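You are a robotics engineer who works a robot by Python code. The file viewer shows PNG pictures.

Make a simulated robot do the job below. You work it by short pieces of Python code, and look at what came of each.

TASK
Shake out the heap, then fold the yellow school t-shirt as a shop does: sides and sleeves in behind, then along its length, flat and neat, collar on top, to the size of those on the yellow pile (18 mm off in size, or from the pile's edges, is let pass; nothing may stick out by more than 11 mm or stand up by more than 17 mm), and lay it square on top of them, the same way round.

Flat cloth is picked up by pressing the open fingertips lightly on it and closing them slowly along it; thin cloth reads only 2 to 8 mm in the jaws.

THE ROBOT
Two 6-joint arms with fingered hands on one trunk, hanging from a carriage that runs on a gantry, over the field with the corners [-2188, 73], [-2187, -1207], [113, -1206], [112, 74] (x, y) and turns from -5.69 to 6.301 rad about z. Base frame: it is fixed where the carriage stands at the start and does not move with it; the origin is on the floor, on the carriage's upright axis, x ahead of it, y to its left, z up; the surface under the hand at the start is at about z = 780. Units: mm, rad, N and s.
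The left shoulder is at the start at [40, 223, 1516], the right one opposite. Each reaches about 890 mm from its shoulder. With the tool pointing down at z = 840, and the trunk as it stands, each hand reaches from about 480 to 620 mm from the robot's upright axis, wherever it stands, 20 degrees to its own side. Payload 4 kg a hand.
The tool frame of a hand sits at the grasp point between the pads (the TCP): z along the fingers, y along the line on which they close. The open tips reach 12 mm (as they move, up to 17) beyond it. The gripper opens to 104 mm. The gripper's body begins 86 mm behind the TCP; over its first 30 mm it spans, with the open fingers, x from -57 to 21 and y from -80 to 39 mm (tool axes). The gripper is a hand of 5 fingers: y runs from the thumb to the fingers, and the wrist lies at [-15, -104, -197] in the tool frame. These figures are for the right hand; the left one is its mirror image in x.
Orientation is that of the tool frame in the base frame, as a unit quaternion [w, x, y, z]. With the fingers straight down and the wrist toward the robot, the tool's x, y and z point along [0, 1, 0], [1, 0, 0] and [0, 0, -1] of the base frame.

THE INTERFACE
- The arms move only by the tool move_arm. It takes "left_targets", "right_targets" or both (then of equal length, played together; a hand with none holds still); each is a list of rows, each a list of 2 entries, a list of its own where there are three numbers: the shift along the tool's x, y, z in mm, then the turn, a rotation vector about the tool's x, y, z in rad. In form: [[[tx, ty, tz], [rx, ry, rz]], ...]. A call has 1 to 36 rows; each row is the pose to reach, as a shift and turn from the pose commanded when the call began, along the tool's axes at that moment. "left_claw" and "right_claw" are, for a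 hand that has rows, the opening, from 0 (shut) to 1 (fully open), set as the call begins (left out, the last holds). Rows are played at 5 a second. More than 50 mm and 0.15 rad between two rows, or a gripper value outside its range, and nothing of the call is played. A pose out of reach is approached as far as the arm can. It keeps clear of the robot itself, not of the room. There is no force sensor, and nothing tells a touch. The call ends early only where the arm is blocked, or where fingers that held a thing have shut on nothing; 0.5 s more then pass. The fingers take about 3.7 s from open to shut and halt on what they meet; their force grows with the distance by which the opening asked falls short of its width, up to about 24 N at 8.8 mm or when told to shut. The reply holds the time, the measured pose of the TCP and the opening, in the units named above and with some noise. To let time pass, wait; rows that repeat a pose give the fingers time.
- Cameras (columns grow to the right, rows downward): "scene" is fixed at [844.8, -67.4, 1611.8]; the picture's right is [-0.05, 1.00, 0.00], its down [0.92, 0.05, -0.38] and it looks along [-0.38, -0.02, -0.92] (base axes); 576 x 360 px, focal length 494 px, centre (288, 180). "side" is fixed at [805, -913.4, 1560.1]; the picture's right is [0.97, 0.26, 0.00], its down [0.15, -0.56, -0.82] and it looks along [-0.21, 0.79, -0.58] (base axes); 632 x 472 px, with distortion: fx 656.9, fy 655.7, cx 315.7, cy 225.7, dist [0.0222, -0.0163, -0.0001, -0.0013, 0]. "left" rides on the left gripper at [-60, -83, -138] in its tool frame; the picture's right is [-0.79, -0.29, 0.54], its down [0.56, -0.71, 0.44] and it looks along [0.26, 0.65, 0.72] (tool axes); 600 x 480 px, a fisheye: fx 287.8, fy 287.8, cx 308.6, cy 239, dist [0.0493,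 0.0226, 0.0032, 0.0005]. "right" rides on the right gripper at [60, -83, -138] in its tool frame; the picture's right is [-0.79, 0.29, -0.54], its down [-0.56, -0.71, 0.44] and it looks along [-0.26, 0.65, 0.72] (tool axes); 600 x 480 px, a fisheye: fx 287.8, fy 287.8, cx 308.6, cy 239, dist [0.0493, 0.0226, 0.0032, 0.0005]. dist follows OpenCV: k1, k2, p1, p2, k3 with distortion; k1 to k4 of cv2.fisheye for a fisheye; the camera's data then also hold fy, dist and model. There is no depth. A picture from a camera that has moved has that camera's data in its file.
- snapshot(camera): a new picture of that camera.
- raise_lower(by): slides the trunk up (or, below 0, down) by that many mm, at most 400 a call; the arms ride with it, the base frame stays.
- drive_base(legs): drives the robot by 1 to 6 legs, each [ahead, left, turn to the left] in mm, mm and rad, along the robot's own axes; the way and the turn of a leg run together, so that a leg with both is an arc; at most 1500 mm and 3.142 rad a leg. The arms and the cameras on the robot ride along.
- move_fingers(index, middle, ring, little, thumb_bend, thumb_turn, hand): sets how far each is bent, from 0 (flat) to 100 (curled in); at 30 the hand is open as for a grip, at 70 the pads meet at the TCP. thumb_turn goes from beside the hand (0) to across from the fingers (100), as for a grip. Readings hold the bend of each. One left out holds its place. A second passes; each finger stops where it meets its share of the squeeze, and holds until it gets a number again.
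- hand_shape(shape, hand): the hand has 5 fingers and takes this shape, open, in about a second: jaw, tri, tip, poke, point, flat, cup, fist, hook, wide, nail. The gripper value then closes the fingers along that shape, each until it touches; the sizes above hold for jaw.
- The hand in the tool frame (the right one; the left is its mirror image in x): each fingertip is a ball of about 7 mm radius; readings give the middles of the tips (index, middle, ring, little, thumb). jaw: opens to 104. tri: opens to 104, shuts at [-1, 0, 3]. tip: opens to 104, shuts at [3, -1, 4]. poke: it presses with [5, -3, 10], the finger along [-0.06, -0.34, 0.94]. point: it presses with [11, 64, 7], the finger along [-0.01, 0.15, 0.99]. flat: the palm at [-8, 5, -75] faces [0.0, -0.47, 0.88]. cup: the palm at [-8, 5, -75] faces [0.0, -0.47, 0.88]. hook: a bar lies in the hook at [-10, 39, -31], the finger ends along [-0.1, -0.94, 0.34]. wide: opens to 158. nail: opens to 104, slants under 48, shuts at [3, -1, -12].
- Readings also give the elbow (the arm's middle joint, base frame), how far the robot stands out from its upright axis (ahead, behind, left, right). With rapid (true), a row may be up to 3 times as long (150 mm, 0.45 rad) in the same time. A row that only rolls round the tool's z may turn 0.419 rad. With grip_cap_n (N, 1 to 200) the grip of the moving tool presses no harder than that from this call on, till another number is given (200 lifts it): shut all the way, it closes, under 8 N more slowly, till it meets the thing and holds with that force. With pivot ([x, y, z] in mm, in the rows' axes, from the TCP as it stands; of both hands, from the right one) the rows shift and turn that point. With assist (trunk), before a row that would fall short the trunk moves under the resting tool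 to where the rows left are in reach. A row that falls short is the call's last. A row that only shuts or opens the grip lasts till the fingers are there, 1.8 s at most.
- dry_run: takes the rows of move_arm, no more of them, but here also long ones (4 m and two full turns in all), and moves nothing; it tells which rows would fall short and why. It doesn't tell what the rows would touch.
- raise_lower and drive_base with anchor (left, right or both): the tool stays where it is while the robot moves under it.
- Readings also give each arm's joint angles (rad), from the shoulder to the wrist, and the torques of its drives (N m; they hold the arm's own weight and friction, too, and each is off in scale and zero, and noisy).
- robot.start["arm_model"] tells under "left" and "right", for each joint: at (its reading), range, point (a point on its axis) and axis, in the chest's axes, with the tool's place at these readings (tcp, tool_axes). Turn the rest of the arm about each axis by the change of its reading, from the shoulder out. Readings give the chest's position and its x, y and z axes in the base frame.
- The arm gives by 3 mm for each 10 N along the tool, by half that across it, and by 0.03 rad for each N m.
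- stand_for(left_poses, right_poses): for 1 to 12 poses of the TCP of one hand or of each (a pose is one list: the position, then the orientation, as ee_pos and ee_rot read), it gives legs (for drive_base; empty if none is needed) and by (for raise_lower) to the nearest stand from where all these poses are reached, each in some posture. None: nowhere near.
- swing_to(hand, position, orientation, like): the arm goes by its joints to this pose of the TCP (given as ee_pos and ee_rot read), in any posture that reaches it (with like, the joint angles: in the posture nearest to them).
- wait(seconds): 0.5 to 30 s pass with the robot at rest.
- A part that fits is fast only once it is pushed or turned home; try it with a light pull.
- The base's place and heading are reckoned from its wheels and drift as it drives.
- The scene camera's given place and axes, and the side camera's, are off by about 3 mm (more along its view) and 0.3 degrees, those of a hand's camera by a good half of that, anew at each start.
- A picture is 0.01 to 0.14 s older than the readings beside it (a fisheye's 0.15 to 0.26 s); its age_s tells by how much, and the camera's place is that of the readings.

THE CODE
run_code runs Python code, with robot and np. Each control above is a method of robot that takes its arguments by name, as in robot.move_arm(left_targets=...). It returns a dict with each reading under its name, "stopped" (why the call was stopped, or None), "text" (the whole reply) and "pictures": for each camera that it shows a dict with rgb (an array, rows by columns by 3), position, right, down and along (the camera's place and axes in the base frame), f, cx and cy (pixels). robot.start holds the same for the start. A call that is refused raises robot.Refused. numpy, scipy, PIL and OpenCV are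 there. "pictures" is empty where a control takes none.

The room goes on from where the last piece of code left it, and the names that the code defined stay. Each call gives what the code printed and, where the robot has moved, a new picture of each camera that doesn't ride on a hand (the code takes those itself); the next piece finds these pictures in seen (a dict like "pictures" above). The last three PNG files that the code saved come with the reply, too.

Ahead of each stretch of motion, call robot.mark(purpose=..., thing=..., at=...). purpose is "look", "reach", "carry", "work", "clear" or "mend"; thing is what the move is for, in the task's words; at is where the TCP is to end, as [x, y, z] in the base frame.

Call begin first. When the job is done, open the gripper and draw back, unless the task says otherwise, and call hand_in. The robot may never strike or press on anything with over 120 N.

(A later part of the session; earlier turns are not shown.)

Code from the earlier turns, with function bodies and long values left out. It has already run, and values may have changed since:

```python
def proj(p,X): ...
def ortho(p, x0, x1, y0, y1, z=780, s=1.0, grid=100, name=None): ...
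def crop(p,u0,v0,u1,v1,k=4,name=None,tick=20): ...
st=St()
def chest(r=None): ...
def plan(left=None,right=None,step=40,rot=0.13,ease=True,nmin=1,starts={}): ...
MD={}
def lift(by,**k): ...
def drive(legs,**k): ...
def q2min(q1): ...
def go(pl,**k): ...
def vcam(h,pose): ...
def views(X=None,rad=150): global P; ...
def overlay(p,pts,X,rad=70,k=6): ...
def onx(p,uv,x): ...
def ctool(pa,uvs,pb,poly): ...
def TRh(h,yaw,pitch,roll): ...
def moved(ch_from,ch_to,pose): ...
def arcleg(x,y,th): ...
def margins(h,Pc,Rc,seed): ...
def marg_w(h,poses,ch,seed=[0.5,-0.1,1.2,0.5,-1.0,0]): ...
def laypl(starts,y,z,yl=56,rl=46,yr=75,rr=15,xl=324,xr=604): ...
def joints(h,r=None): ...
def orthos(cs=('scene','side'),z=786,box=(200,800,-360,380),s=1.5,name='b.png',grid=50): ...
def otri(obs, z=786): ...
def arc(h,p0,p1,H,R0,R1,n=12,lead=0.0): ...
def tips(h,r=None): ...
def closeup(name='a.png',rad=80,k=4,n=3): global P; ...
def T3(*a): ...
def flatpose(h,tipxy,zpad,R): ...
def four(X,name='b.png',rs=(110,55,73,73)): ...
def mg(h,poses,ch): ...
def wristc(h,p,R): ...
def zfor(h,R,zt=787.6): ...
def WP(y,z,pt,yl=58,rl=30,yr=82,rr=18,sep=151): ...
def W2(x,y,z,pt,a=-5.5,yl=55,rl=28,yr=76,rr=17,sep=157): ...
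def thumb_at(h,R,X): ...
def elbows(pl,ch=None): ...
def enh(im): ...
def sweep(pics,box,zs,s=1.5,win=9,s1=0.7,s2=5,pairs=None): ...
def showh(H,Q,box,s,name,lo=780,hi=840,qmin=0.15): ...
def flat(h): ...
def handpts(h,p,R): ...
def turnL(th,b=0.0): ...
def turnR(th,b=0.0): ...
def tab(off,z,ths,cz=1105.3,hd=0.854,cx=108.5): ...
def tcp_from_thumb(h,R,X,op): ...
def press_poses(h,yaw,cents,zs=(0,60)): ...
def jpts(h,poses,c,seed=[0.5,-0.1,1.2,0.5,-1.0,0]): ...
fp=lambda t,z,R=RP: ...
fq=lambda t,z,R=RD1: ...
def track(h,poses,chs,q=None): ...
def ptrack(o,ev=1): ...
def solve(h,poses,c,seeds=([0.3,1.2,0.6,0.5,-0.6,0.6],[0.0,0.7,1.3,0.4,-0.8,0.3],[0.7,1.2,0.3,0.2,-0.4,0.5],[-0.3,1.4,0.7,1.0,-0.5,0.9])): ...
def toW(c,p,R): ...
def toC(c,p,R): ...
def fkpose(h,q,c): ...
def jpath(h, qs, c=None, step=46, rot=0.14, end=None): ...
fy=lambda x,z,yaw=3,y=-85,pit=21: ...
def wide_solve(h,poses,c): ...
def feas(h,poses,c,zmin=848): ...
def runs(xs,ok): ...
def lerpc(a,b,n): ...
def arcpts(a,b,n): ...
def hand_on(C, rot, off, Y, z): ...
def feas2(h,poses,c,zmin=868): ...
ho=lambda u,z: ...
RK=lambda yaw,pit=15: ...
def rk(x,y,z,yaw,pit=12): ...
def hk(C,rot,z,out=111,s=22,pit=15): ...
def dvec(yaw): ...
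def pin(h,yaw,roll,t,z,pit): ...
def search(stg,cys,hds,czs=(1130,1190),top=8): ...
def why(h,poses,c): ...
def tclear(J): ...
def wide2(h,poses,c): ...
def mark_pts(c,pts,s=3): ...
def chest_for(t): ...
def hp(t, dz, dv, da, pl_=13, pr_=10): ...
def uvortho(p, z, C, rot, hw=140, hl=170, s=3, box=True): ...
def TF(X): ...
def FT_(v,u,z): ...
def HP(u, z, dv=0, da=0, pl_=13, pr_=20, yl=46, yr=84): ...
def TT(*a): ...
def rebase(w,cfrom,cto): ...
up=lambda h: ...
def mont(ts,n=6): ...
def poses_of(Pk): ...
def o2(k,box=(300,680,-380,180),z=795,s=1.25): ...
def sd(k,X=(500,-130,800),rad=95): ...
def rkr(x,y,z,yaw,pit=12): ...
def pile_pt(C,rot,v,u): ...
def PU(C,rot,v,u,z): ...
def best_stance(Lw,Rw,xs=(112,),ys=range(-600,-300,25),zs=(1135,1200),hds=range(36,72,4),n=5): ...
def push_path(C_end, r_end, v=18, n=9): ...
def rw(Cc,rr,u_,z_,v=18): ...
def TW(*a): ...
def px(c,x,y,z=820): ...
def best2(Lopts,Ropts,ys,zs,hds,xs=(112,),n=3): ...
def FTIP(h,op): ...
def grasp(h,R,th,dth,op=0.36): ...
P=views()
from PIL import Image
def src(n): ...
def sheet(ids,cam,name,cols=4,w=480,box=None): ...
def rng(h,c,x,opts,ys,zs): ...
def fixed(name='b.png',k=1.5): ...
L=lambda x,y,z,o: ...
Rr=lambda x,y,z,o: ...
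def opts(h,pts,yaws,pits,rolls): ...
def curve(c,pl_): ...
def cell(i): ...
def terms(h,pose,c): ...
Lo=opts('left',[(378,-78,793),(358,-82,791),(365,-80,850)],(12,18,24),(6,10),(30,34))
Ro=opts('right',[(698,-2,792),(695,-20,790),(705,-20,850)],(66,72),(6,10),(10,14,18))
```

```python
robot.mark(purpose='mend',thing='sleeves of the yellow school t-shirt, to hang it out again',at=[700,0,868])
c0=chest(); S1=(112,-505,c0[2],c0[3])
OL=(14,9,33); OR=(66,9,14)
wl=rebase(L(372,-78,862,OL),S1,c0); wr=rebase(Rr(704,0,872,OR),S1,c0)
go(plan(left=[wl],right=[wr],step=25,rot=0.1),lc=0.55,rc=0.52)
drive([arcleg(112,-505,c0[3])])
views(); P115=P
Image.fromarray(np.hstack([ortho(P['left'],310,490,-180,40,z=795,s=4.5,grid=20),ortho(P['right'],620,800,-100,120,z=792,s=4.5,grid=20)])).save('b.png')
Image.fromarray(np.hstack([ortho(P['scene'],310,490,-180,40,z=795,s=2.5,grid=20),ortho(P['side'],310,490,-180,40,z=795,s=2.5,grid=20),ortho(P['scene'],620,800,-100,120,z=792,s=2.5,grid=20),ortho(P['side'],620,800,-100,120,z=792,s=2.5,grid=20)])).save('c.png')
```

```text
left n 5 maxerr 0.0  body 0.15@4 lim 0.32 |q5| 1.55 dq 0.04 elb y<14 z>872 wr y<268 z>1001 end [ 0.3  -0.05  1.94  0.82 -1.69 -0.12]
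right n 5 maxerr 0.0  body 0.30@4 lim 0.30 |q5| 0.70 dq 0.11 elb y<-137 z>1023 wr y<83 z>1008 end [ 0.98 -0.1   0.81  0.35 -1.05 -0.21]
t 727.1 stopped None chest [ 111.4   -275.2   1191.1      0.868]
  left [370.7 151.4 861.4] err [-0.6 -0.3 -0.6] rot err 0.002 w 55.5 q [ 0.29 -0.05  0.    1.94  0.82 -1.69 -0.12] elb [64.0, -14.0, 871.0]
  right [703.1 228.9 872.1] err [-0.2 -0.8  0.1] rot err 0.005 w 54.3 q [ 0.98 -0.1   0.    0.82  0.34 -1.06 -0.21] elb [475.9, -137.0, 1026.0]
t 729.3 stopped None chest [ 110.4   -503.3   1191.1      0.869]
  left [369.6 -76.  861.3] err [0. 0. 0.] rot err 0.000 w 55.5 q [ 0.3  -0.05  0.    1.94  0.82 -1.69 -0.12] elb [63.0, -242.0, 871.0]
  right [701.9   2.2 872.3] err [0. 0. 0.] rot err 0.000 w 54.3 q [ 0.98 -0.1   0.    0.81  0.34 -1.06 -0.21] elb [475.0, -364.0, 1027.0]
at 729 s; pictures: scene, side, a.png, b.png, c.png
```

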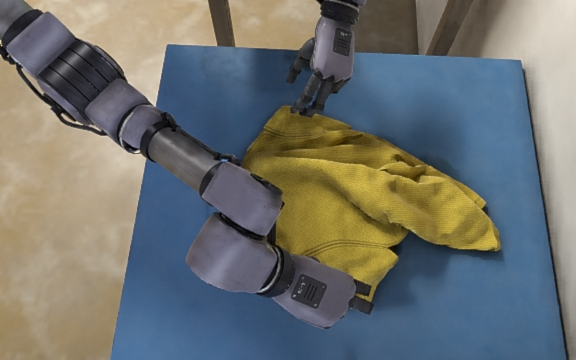

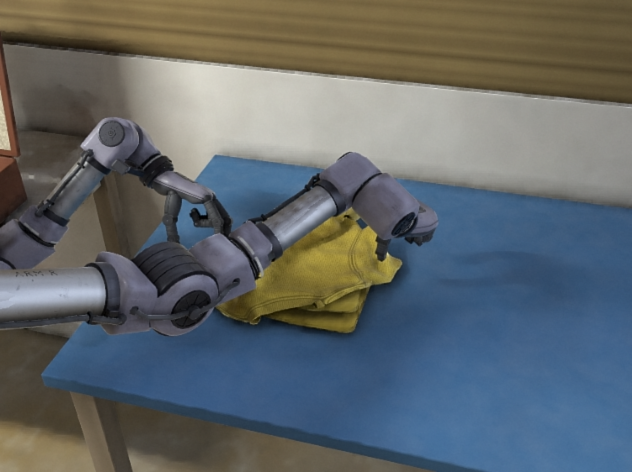

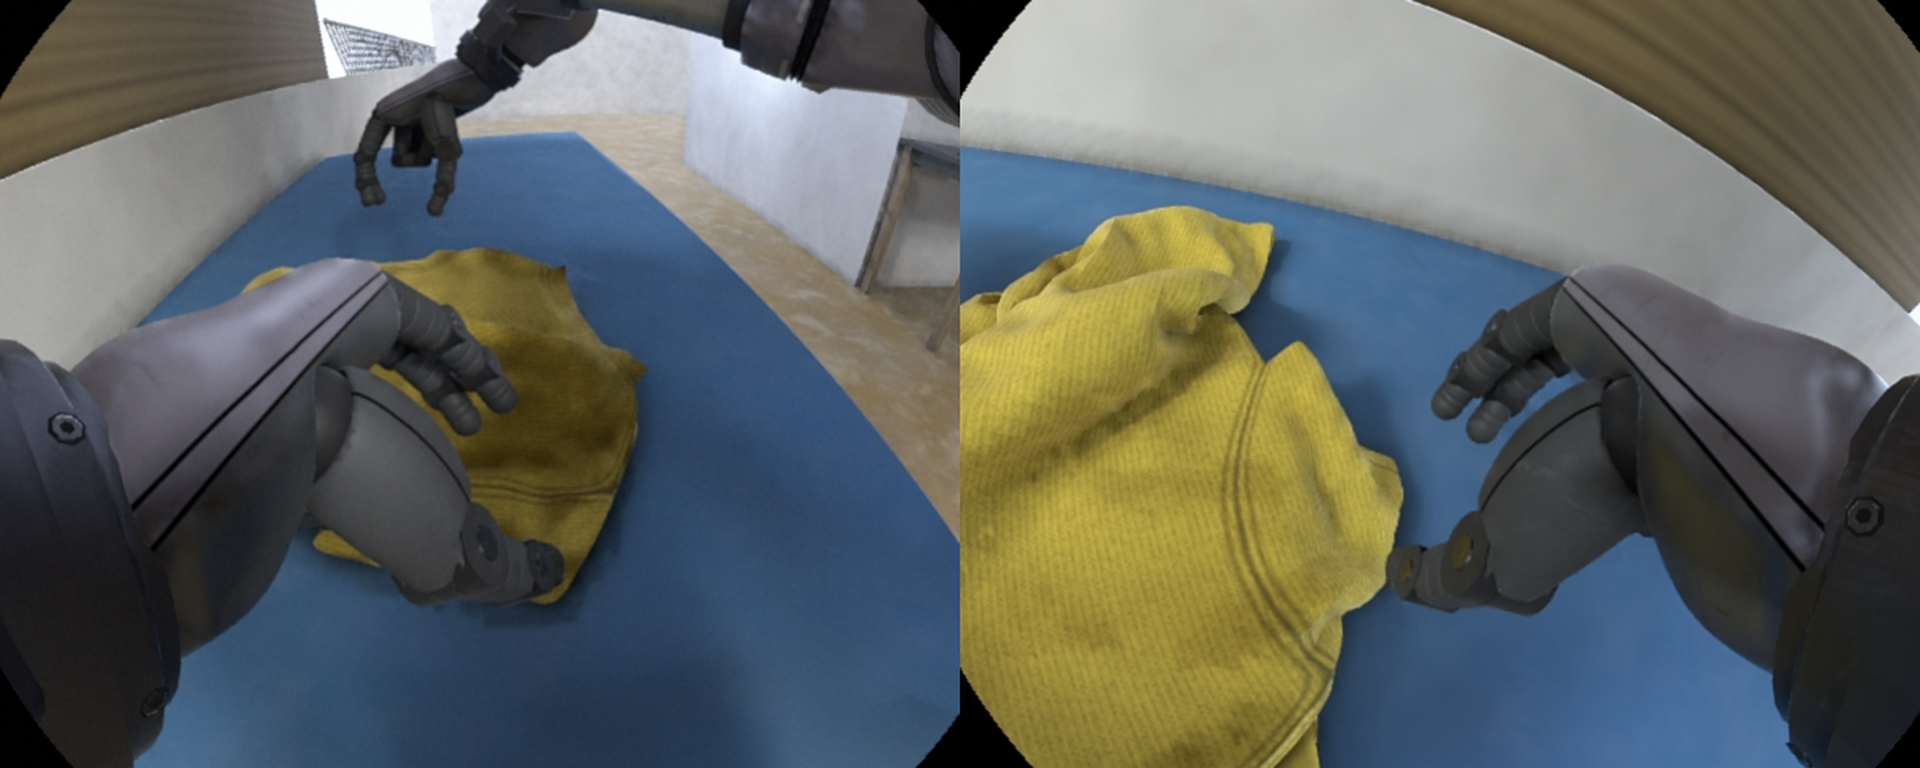

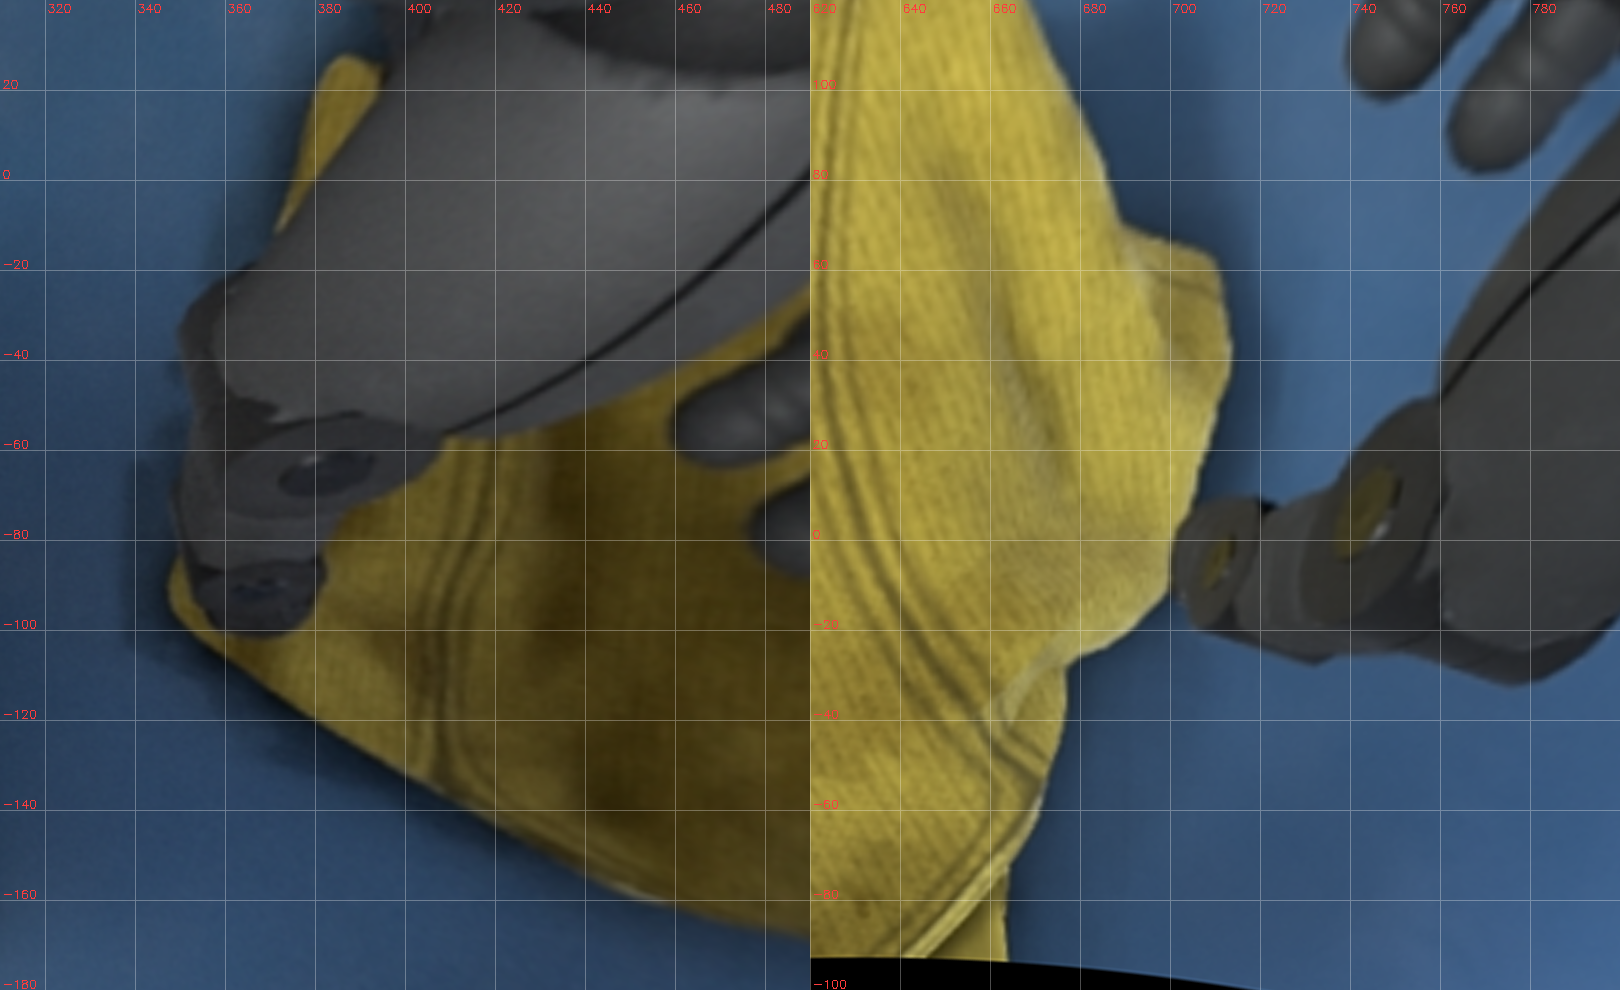

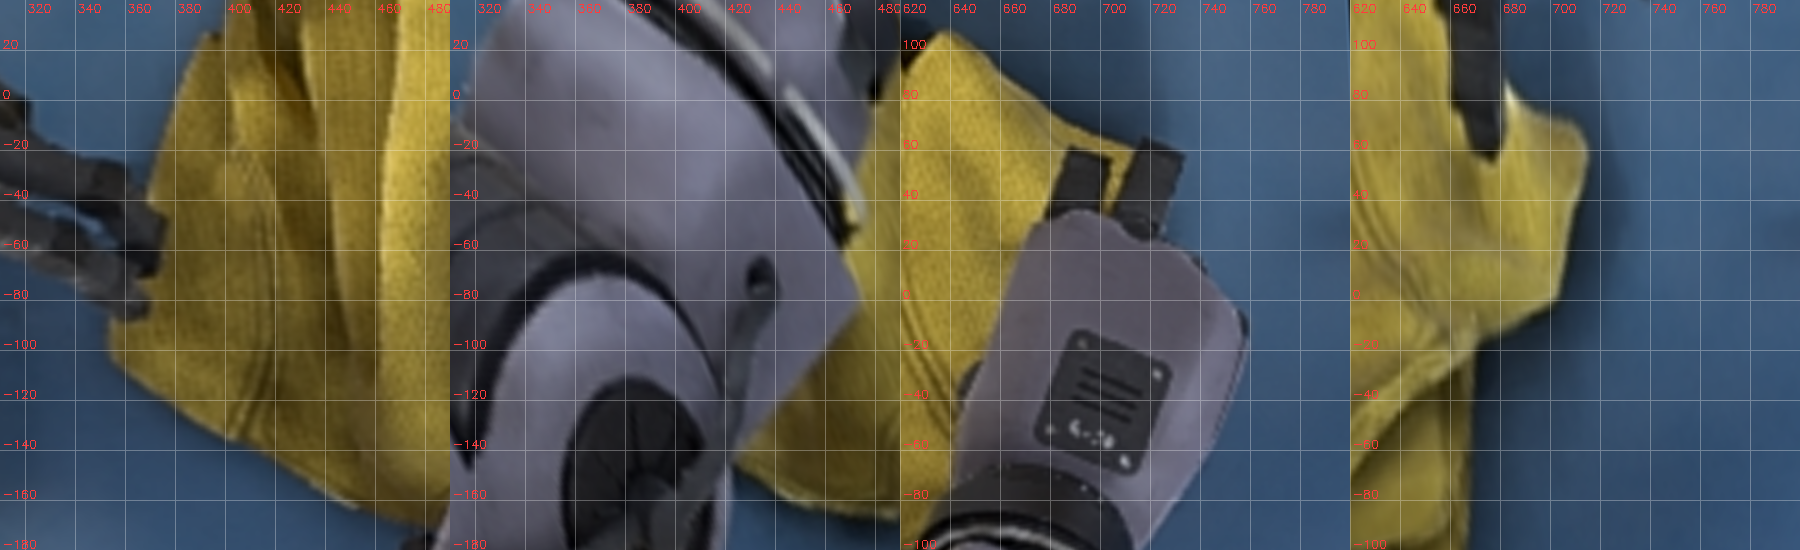

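```python
def tw2(c1,xy1,z1,c2,xy2,z2):
    u=proj(P[c1],np.array([*xy1,z1],float)); v=proj(P[c2],np.array([*xy2,z2],float)); return TW((c1,*u),(c2,*v))
print('near corner',tw2('left',(348,-95),795,'scene',(353,-100),795))
print('near shoulder',tw2('left',(405,-135),795,'scene',(404,-135),795))
print('far knee',tw2('right',(700,-10),792,'side',(703,0),792))
print('far root',tw2('right',(677,-27),792,'side',(672,-15),792))
c=chest()
for o in [(14,14,33),(14,20,30),(10,22,30),(8,26,28)]:
    R=TRh('left',*o); g=grasp('left',R,np.array([334,-90,790.]),np.array([34,8,1.]),0.55)
    print(o,[terms('left',q,c)[:36] for q in g[:2]],(FTIP('left',0.55)@R.T+g[0][0]).round().tolist(),(FTIP('left',0)@R.T+g[1][0]).round().tolist(),handpts('left',*g[1])[:,2].min().round())
for o in [(84,28,16),(90,30,16),(90,30,22),(96,30,18)]:
    R=TRh('right',*o); g=grasp('right',R,np.array([688,-48,789.]),np.array([2,42,3.]),0.45)
    print(o,[terms('right',q,c)[:36] for q in g[:2]],(FTIP('right',0.45)@R.T+g[0][0]).round().tolist(),(FTIP('right',0)@R.T+g[1][0]).round().tolist(),handpts('right',*g[1])[:,2].min().round())
```

```text
near corner (array([350.1, -97.8, 790. ]), array([2.4, 2.4]))
near shoulder (array([ 404.4, -134.8,  795.8]), array([0.1, 0.1]))
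far knee (array([701.3, -10.3, 798.2]), array([3.3, 3.3]))
far root (array([674.4, -30.6, 805.4]), array([0.1, 0.1]))
(14, 14, 33) ['m 0.38 lim 0.38 body 0.17 q [ 0.19 -', 'm 0.37 lim 0.37 body 0.16 q [ 0.2  -'] [[403.0, -81.0, 811.0], [401.0, -65.0, 801.0], [334.0, -90.0, 790.0]] [[383.0, -86.0, 798.0], [381.0, -70.0, 788.0], [368.0, -82.0, 791.0]] 813.0
(14, 20, 30) ['m 0.37 lim 0.40 body 0.18 q [ 0.13 -', 'm 0.38 lim 0.38 body 0.17 q [ 0.15 -'] [[400.0, -82.0, 818.0], [399.0, -65.0, 809.0], [334.0, -90.0, 790.0]] [[382.0, -87.0, 799.0], [381.0, -70.0, 790.0], [368.0, -82.0, 791.0]] 817.0
(10, 22, 30) ['m 0.39 lim 0.42 body 0.21 q [ 0.15  ', 'm 0.41 lim 0.41 body 0.20 q [ 0.17  '] [[400.0, -87.0, 820.0], [400.0, -70.0, 811.0], [334.0, -90.0, 790.0]] [[381.0, -88.0, 799.0], [382.0, -71.0, 791.0], [368.0, -82.0, 791.0]] 817.0
(8, 26, 28) ['m 0.33 lim 0.44 body 0.23 q [ 0.13  ', 'm 0.39 lim 0.43 body 0.22 q [ 0.15  '] [[398.0, -89.0, 824.0], [399.0, -72.0, 816.0], [334.0, -90.0, 790.0]] [[381.0, -88.0, 800.0], [382.0, -71.0, 792.0], [368.0, -82.0, 791.0]] 819.0
(84, 28, 16) ['m 0.43 lim 0.46 body 0.45 q [ 0.87  ', 'm -1.00 lim 0.44 body 0.44 q [ 1.   '] [[685.0, 6.0, 819.0], [703.0, 7.0, 815.0], [688.0, -48.0, 789.0]] [[683.0, 7.0, 800.0], [701.0, 7.0, 796.0], [690.0, -6.0, 792.0]] 827.0
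(90, 30, 16) ['m -1.00 lim 0.39 body 0.49 q [ 1.03 ', 'm -1.00 lim 0.42 body 0.46 q [ 1.01 '] [[679.0, 4.0, 821.0], [698.0, 7.0, 816.0], [688.0, -48.0, 789.0]] [[681.0, 6.0, 800.0], [700.0, 8.0, 796.0], [690.0, -6.0, 792.0]] 827.0
(90, 30, 22) ['m -1.00 lim 0.12 body 0.51 q [ 1.16 ', 'm -1.00 lim 0.45 body 0.48 q [ 1.   '] [[680.0, 4.0, 821.0], [697.0, 7.0, 816.0], [688.0, -48.0, 789.0]] [[682.0, 6.0, 801.0], [699.0, 9.0, 795.0], [690.0, -6.0, 792.0]] 824.0
(96, 30, 18) ['m -1.00 lim 0.49 body 0.50 q [ 0.99 ', 'm -1.00 lim 0.46 body 0.48 q [ 1.01 '] [[674.0, 3.0, 821.0], [692.0, 8.0, 816.0], [688.0, -48.0, 789.0]] [[680.0, 5.0, 801.0], [698.0, 9.0, 796.0], [690.0, -6.0, 792.0]] 826.0
at 729 s; pictures: none, as the robot has not moved
```

```python
for o in [(78,22,14),(78,28,10),(84,22,10),(84,28,8),(84,28,16),(90,30,8),(74,28,16)]:
    R=TRh('right',*o); g=grasp('right',R,np.array([688,-48,789.]),np.array([2,42,3.]),0.45)
    print(o); [print('    ',terms('right',q,c)) for q in g[:2]]
```

```text
(78, 22, 14)
     m 0.40 lim 0.40 body 0.37 q [ 0.82  0.    0.86  0.8  -0.93 -0.69] elb [ 483 -410  978] wr [ 721 -198  938]
     m 0.37 lim 0.38 body 0.38 q [ 0.91 -0.02  0.67  0.83 -0.85 -0.77] elb [ 490 -390 1005] wr [ 718 -177  933]
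(78, 28, 10)
     m 0.40 lim 0.40 body 0.33 q [ 0.72 -0.    1.01  0.81 -0.86 -0.73] elb [ 467 -426  952] wr [ 704 -211  927]
     m 0.37 lim 0.37 body 0.34 q [ 0.8  -0.03  0.85  0.83 -0.79 -0.8 ] elb [ 472 -407  972] wr [ 702 -190  919]
(84, 22, 10)
     m 0.40 lim 0.40 body 0.38 q [ 0.84  0.    0.84  0.81 -0.97 -0.8 ] elb [ 486 -406  984] wr [ 723 -194  942]
     m 0.30 lim 0.39 body 0.38 q [ 0.96 -0.02  0.6   0.86 -0.88 -0.89] elb [ 495 -385 1018] wr [ 722 -173  936]
(84, 28, 8)
     m 0.42 lim 0.42 body 0.36 q [ 0.76  0.01  0.96  0.88 -0.91 -0.85] elb [ 477 -423  962] wr [ 714 -209  928]
     m 0.40 lim 0.40 body 0.37 q [ 0.85 -0.01  0.76  0.93 -0.84 -0.94] elb [ 485 -403  987] wr [ 714 -187  920]
(84, 28, 16)
     m 0.43 lim 0.46 body 0.45 q [ 0.87  0.06  0.73  1.08 -0.97 -0.95] elb [ 505 -414  994] wr [ 741 -208  921]
     m -1.00 lim 0.44 body 0.44 q [ 1.    0.04  0.48  1.14 -0.89 -1.08] elb [ 515 -393 1031] wr [ 737 -190  915]
(90, 30, 8)
     m 0.45 lim 0.45 body 0.42 q [ 0.81  0.05  0.85  1.04 -0.97 -1.02] elb [ 494 -421  977] wr [ 731 -210  922]
     m 0.21 lim 0.44 body 0.43 q [ 0.98  0.03  0.51  1.14 -0.88 -1.21] elb [ 511 -394 1024] wr [ 733 -188  914]
(74, 28, 16)
     m 0.42 lim 0.42 body 0.36 q [ 0.73  0.02  0.97  0.88 -0.85 -0.69] elb [ 475 -428  956] wr [ 713 -215  921]
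     m 0.39 lim 0.39 body 0.36 q [ 0.81 -0.01  0.81  0.91 -0.79 -0.77] elb [ 479 -408  977] wr [ 709 -193  913]
at 729 s; pictures: none, as the robot has not moved
```

```python
RL=TRh('left',14,18,31); RR=TRh('right',80,28,10)
gL=grasp('left',RL,np.array([332,-89,789.5]),np.array([36,7,1.5]),0.55)
gR=grasp('right',RR,np.array([687,-47,789.5]),np.array([3,40,2.5]),0.48)
robot.mark(purpose='reach',thing='sleeves of the yellow school t-shirt',at=gR[1][0].round().tolist())
go(plan(left=[(gL[0][0]+[-3,0,28],RL),gL[0]],right=[(gR[0][0]+[3,-3,28],RR),gR[0]],step=18,rot=0.09),lc=0.55,rc=0.48)
print(tips('left'),tips('right'))
views(); P116=P
Image.fromarray(np.hstack([crop(P['left'],220,200,440,420,4),crop(P['right'],160,200,380,420,4)])).save('b.png')
```

```text
left n 8 maxerr 0.0  body 0.15@0 lim 0.34 |q5| 1.43 dq 0.04 elb y<-244 z>856 wr y<8 z>924 end [ 0.15 -0.    1.89  0.93 -1.43 -0.35]
right n 8 maxerr 0.0  body 0.31@0 lim 0.31 |q5| 0.88 dq 0.11 elb y<-371 z>956 wr y<-152 z>928 end [ 0.74  0.    0.98  0.85 -0.88 -0.77]
t 731.3 stopped None chest [ 110.2   -503.6   1191.2      0.869]
  left [363.7 -79.1 803.8] err [-0.4  0.2  0.5] rot err 0.001 w 55.5 q [ 0.15  0.    0.    1.89  0.93 -1.43 -0.35] elb [19.0, -266.0, 856.0]
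  right [692.2 -21.  807.4] err [-0.1 -0.7 -0.1] rot err 0.002 w 48.6 q [ 0.74  0.    0.    0.98  0.84 -0.88 -0.77] elb [472.0, -424.0, 958.0]
[[397.6 -80.2 815.9]
 [398.  -64.  806.6]
 [332.1 -88.9 790.8]] [[688.7   8.7 819.7]
 [706.3   8.3 817.8]
 [687.1 -48.7 789. ]]
at 731 s; pictures: scene, side, a.png, b.png
```

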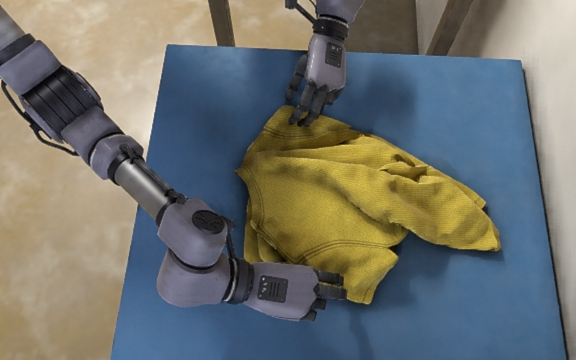

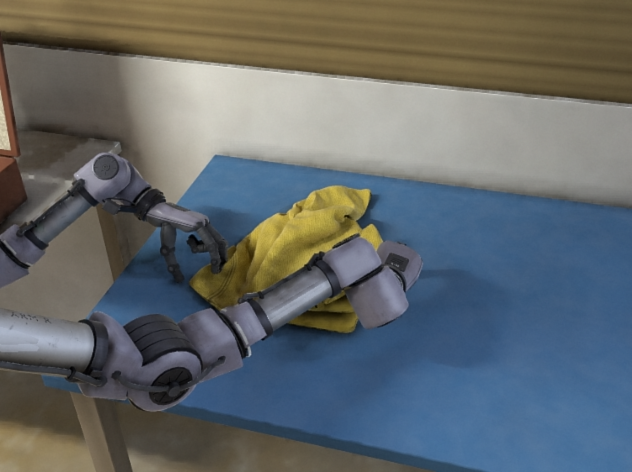

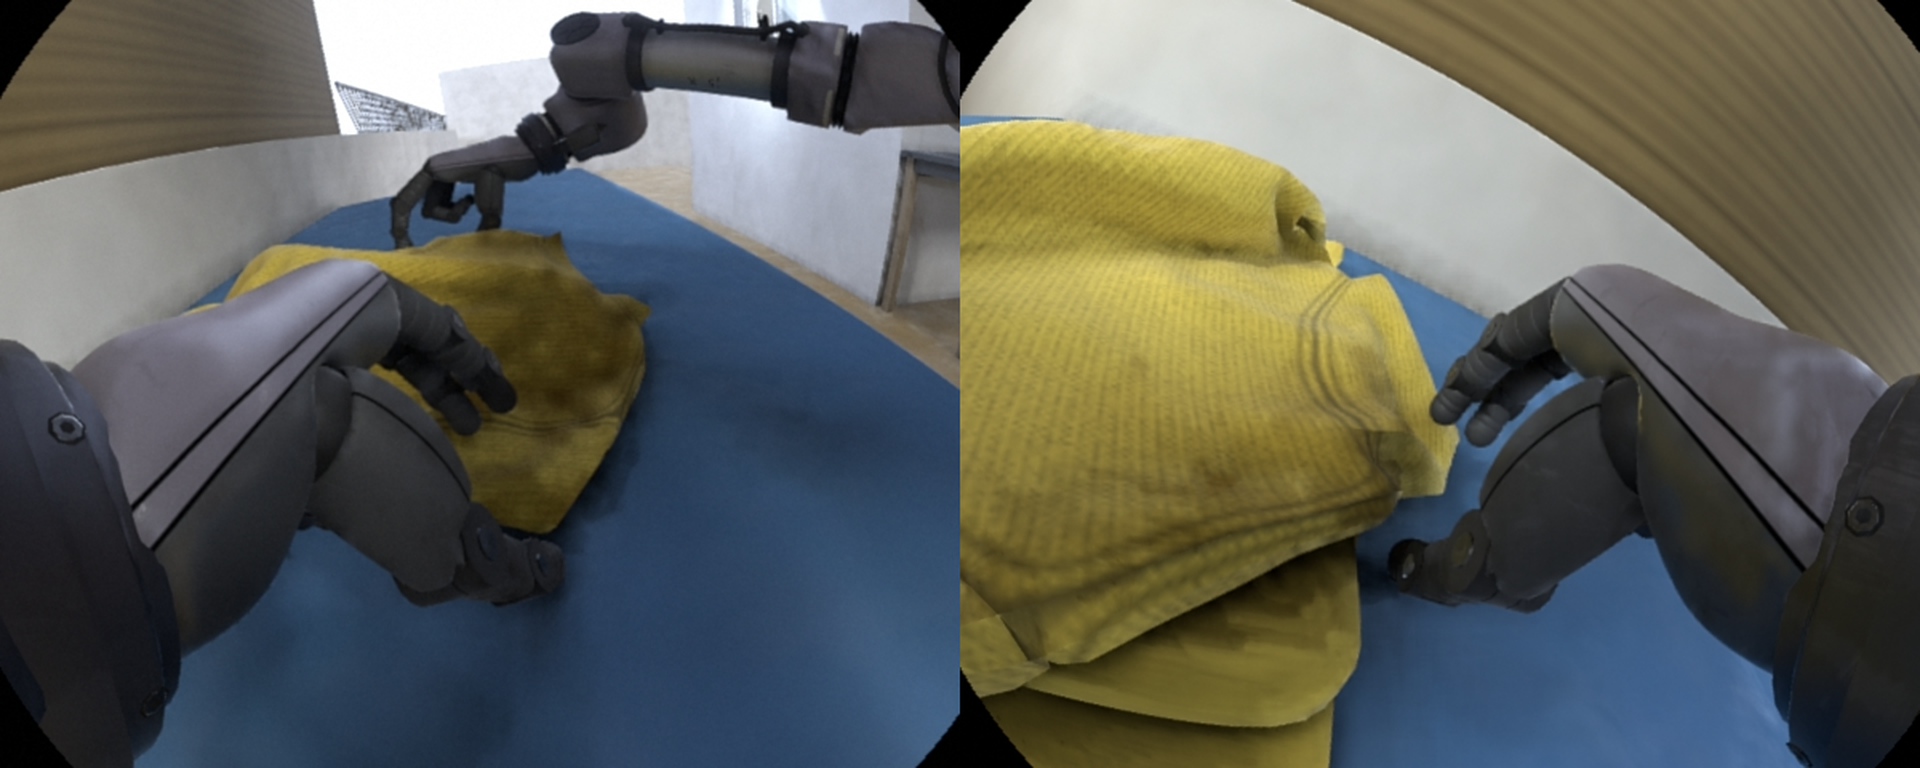

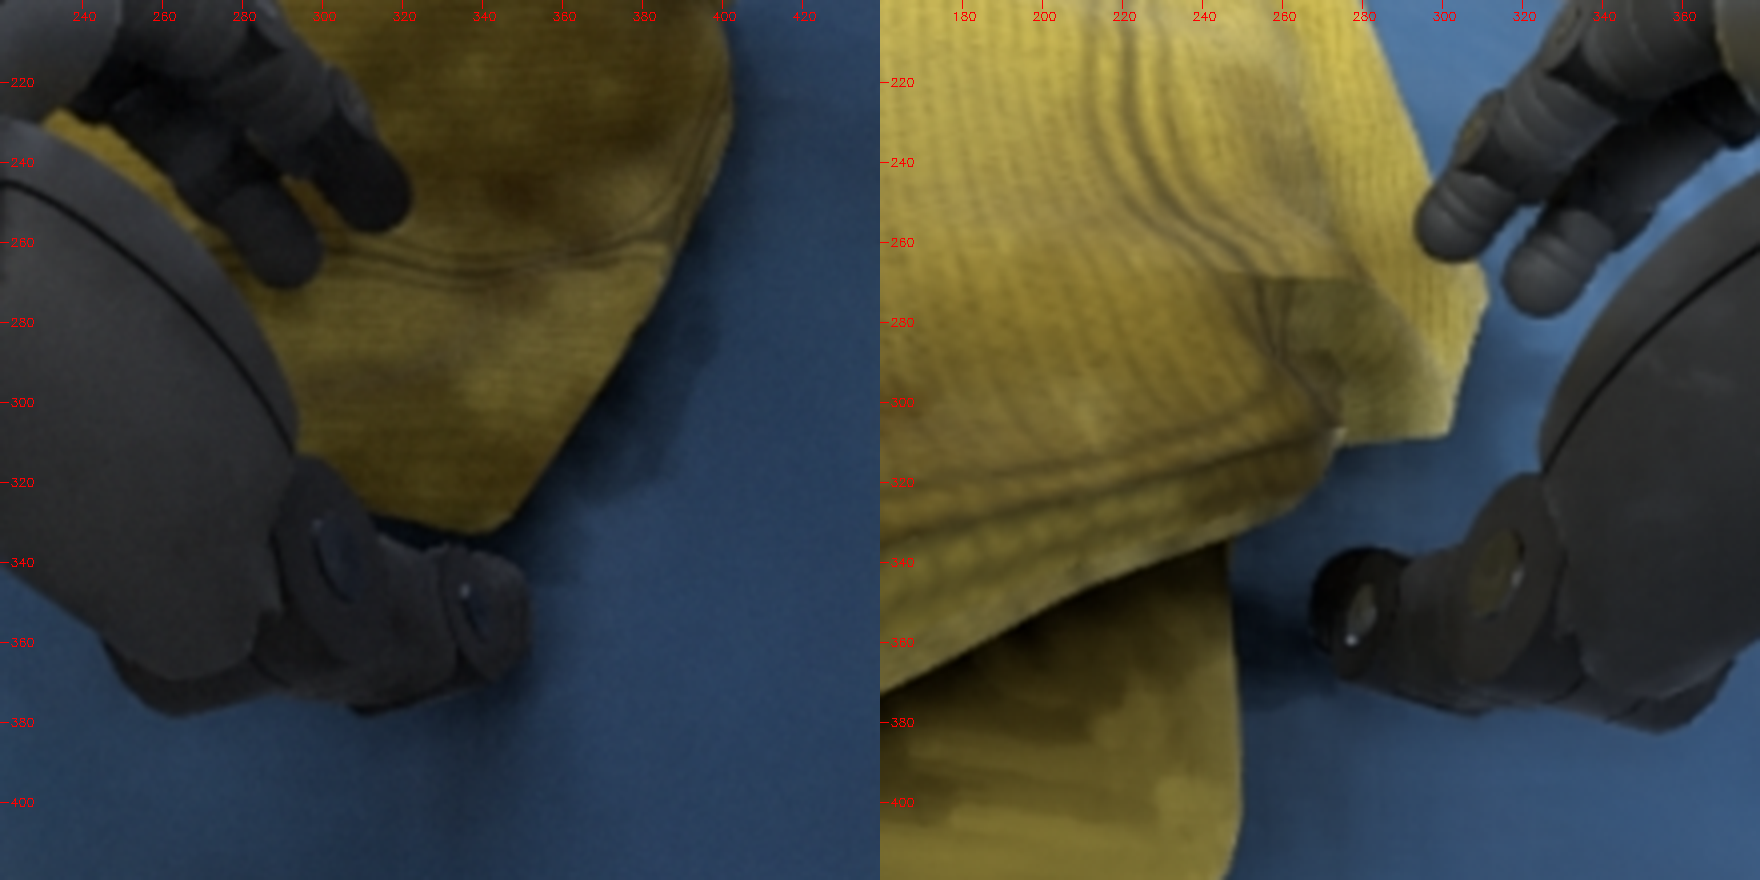

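```python
gL=grasp('left',RL,np.array([344,-86,788.5]),np.array([26,5,1.5]),0.55)
gR=grasp('right',RR,np.array([687,-26,789.5]),np.array([2,22,1.5]),0.48)
go(plan(left=[gL[0]],right=[gR[0]],step=8,ease=False))
go(plan(left=[gL[1]],right=[gR[1]],nmin=10,ease=False),lc=0,rc=0,grip_cap_n=200)
print(tips('left'),tips('right'))
robot.mark(purpose='mend',thing='yellow school t-shirt: hang it out by its sleeves',at=[705,-5,870])
go(plan(left=[(gL[1][0]+[-3,0,70],RL)],right=[(gR[1][0]+[14,-4,72],RR)],step=20))
print(st.r['left_fingertips'],st.r['right_fingertips'],st.r['left_grip_width'],st.r['right_grip_width'])
views(); P117=P
Image.fromarray(np.hstack([crop(P['left'],220,200,440,420,4),crop(P['right'],160,200,380,420,4)])).save('b.png')
```

```text
left n 3 maxerr 0.0  body 0.16@2 lim 0.38 |q5| 1.43 dq 0.01 elb y<-265 z>857 wr y<-1 z>923 end [ 0.18 -0.03  1.85  0.9  -1.43 -0.36]
right n 3 maxerr 0.0  body 0.35@0 lim 0.38 |q5| 0.83 dq 0.05 elb y<-404 z>965 wr y<-187 z>928 end [ 0.83 -0.02  0.83  0.86 -0.83 -0.83]
t 732.4 stopped None chest [ 110.3   -503.7   1191.1      0.869]
  left [375.7 -76.5 803.4] err [-0.4 -0.2  1.1] rot err 0.005 w 57.0 q [ 0.18 -0.03  0.    1.85  0.9  -1.44 -0.36] elb [33.0, -265.0, 857.9]
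  right [691.8  -0.3 807.5] err [-0.5 -1.  -0. ] rot err 0.002 w 48.6 q [ 0.82 -0.02  0.    0.84  0.86 -0.83 -0.82] elb [477.0, -405.0, 978.0]
left n 10 maxerr 0.0  body 0.16@9 lim 0.37 |q5| 1.42 dq 0.01 elb y<-265 z>857 wr y<-1 z>916 end [ 0.17 -0.03  1.84  0.91 -1.42 -0.38]
right n 10 maxerr 0.0  body 0.35@0 lim 0.38 |q5| 0.80 dq 0.02 elb y<-404 z>980 wr y<-187 z>918 end [ 0.83 -0.02  0.79  0.89 -0.8  -0.86]
t 734.9 stopped None chest [ 110.6   -503.5   1191.2      0.869]
  left [376.8 -77.3 797.5] err [1.1 0.6 2.6] rot err 0.007 w 0.0 q [ 0.18 -0.03  0.    1.84  0.91 -1.42 -0.38] elb [31.0, -267.0, 858.0]
  right [690.5   1.2 797.7] err [0.1 0.2 0.4] rot err 0.002 w 0.0 q [ 0.83 -0.02  0.    0.8   0.88 -0.8  -0.86] elb [478.0, -404.0, 981.0]
[[382.2 -83.7 797.4]
 [383.9 -69.4 790.2]
 [368.2 -81.6 790.3]] [[685.4   7.5 795.8]
 [700.4   3.4 793.8]
 [688.   -4.8 789.7]]
left n 5 maxerr 0.0  body 0.16@1 lim 0.37 |q5| 1.43 dq 0.04 elb y<-254 z>858 wr y<-3 z>925 end [ 0.23 -0.03  2.    0.89 -1.55 -0.21]
right n 5 maxerr 0.0  body 0.35@0 lim 0.38 |q5| 0.82 dq 0.06 elb y<-405 z>979 wr y<-188 z>927 end [ 0.83 -0.01  1.    0.77 -0.95 -0.67]
t 736.4 stopped None chest [ 110.3   -503.9   1191.1      0.869]
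  left [373.1 -78.1 864.8] err [ 0.4 -0.2 -0.1] rot err 0.001 w 0.0 q [ 0.23 -0.03  0.    2.    0.89 -1.55 -0.21] elb [42.0, -254.0, 863.0]
  right [704.9  -3.6 868.9] err [ 0.5 -0.6 -0.4] rot err 0.003 w 0.0 q [ 0.83 -0.    0.    0.99  0.77 -0.95 -0.67] elb [483.0, -406.0, 983.0]
[[-6.2, 1.6, 3.9], [9.6, 1.8, 4.5], [27.0, -3.8, -66.2], [42.9, -6.4, -71.1], [0.5, -11.9, 4.2]] [[5.8, 3.3, 4.1], [-10.1, 1.6, 3.6], [-27.8, -4.5, -66.5], [-43.1, -7.3, -70.5], [0.7, -9.4, 4.3]] 0.0 0.0
at 737 s; pictures: scene, side, a.png, b.png
```

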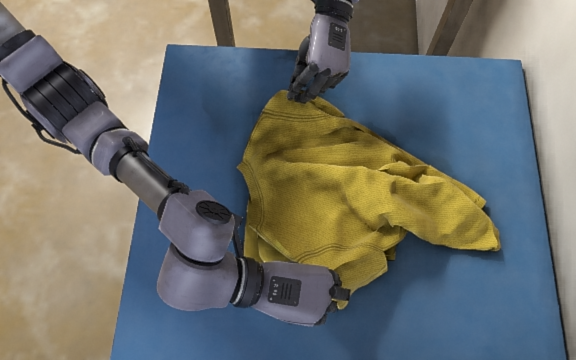

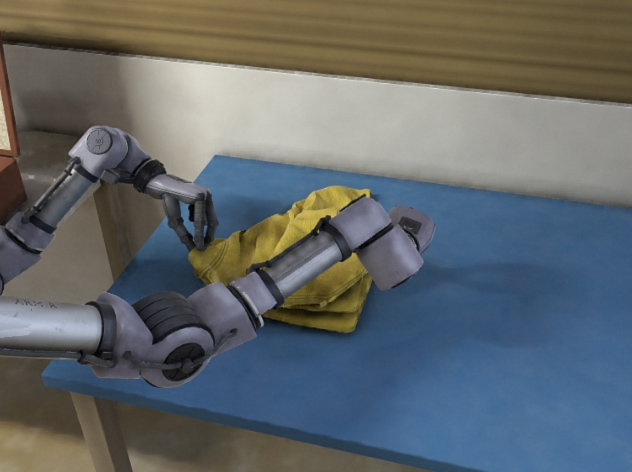

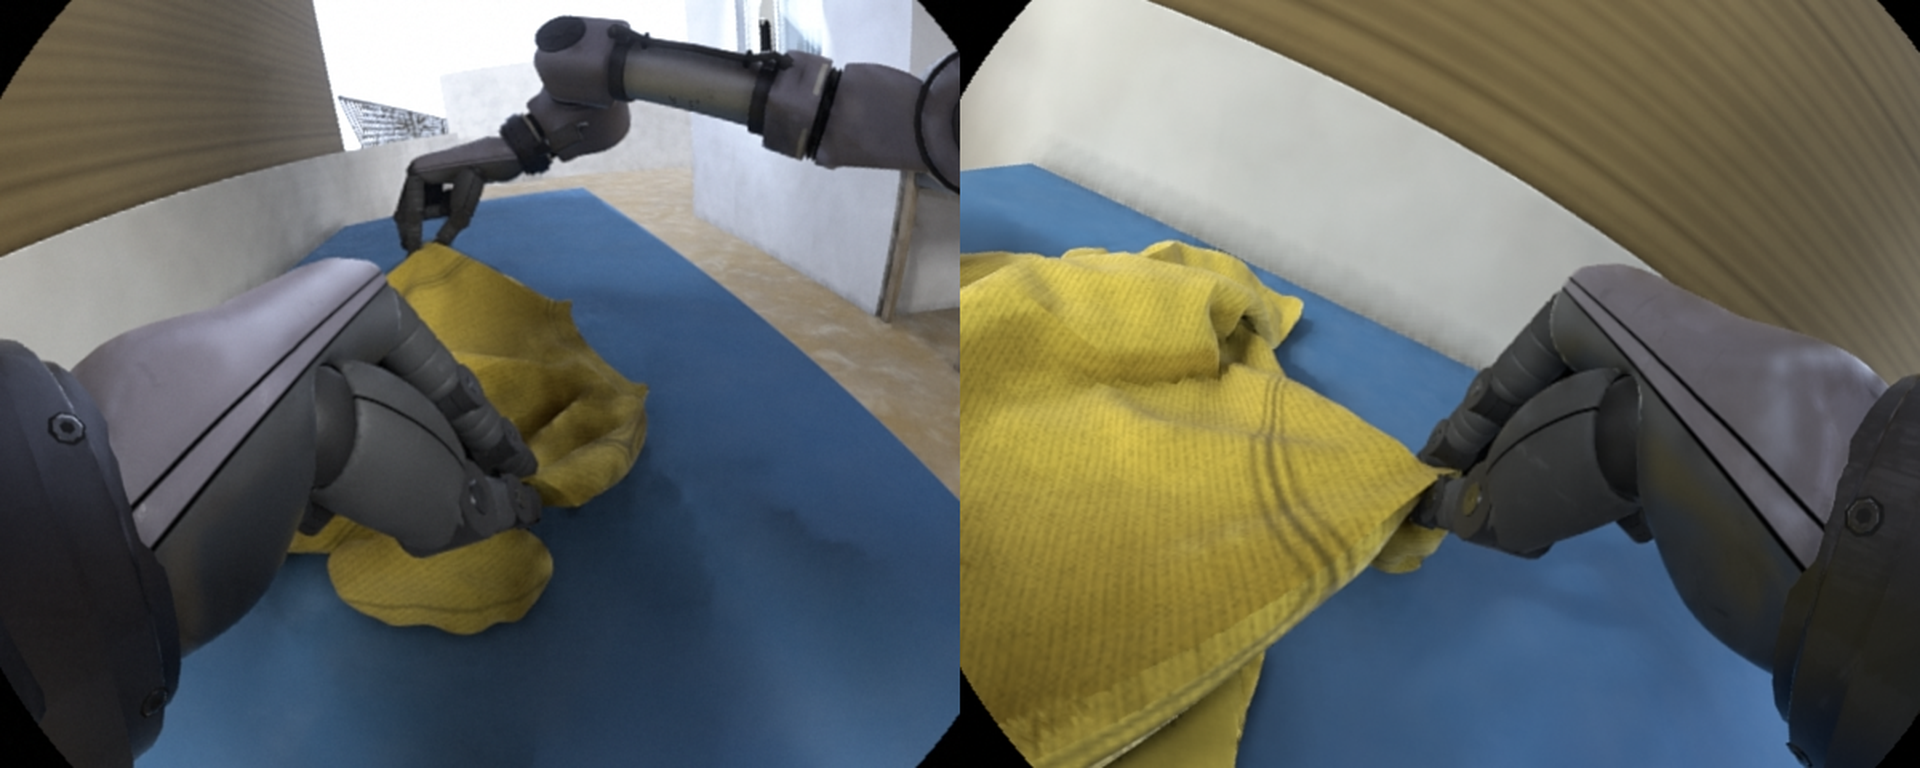

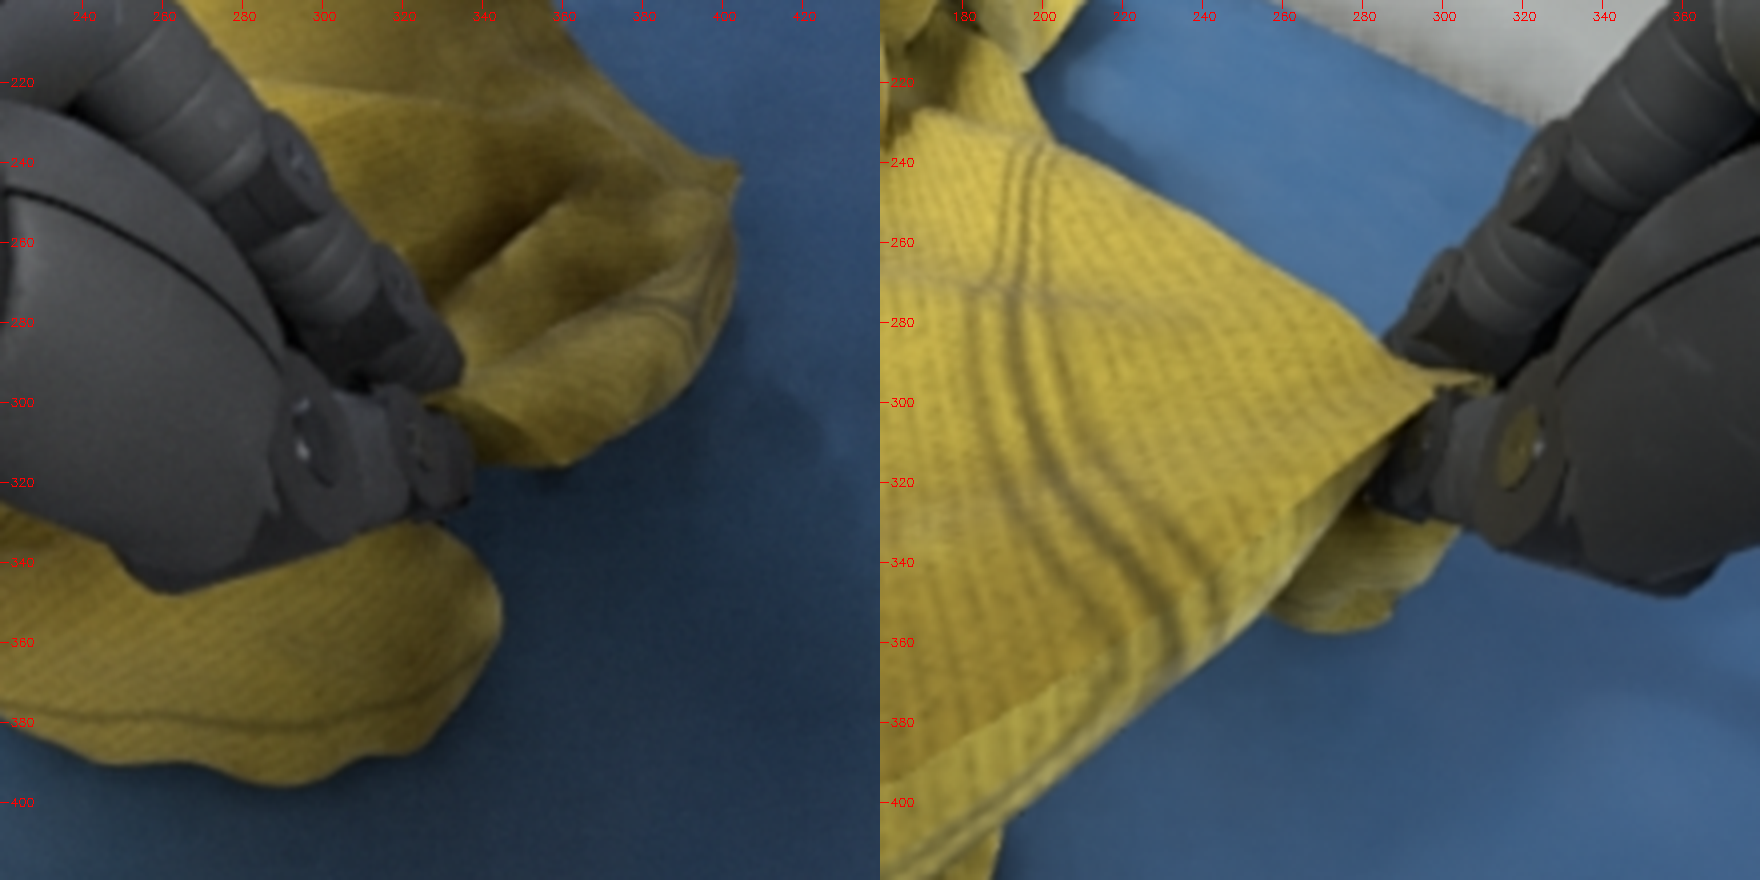

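```python
robot.mark(purpose='mend',thing='yellow school t-shirt: hang it out by its sleeves',at=[735,20,1340])
RL2=TRh('left',16,14,34); RR2=TRh('right',72,26,16)
go(plan(left=[(np.array([384,5,975.]),RL2)],right=[(np.array([734,20,975.]),RR2)],step=24))
lift(365)
robot.wait(seconds=1.0)
views(); P118=P; fixed('b.png')
```

```text
left n 7 maxerr 0.0  body 0.18@0 lim 0.34 |q5| 1.56 dq 0.06 elb y<-139 z>866 wr y<85 z>996 end [ 0.58  0.13  1.83  1.04 -1.67  0.04]
right n 7 maxerr 0.0  body 0.37@0 lim 0.39 |q5| 0.96 dq 0.05 elb y<-376 z>987 wr y<-168 z>998 end [ 1.05 -0.01  0.9   0.67 -1.02 -0.42]
t 738.4 stopped None chest [ 110.3   -503.8   1191.1      0.869]
  left [383.9   5.  975.7] err [-0.1  0.   0.7] rot err 0.006 w 0.0 q [ 0.58  0.13  0.    1.84  1.04 -1.66  0.04] elb [68.0, -139.0, 922.0]
  right [734.   19.8 974.8] err [ 0.  -0.2 -0.2] rot err 0.005 w 0.0 q [ 1.05 -0.01  0.    0.9   0.67 -1.02 -0.42] elb [507.0, -376.0, 1046.0]
t 743.4 stopped None chest [ 110.3   -503.9   1555.7      0.869]
  left [ 384.2    4.4 1339.7] err [0. 0. 0.] rot err 0.000 w 0.0 q [ 0.57  0.13  0.    1.84  1.04 -1.66  0.04] elb [68.0, -140.0, 1286.0]
  right [ 733.8   19.5 1339. ] err [0. 0. 0.] rot err 0.000 w 0.0 q [ 1.05 -0.01  0.    0.9   0.67 -1.02 -0.42] elb [507.0, -376.0, 1410.0]
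at 745 s; pictures: scene, side, a.png, b.png
```

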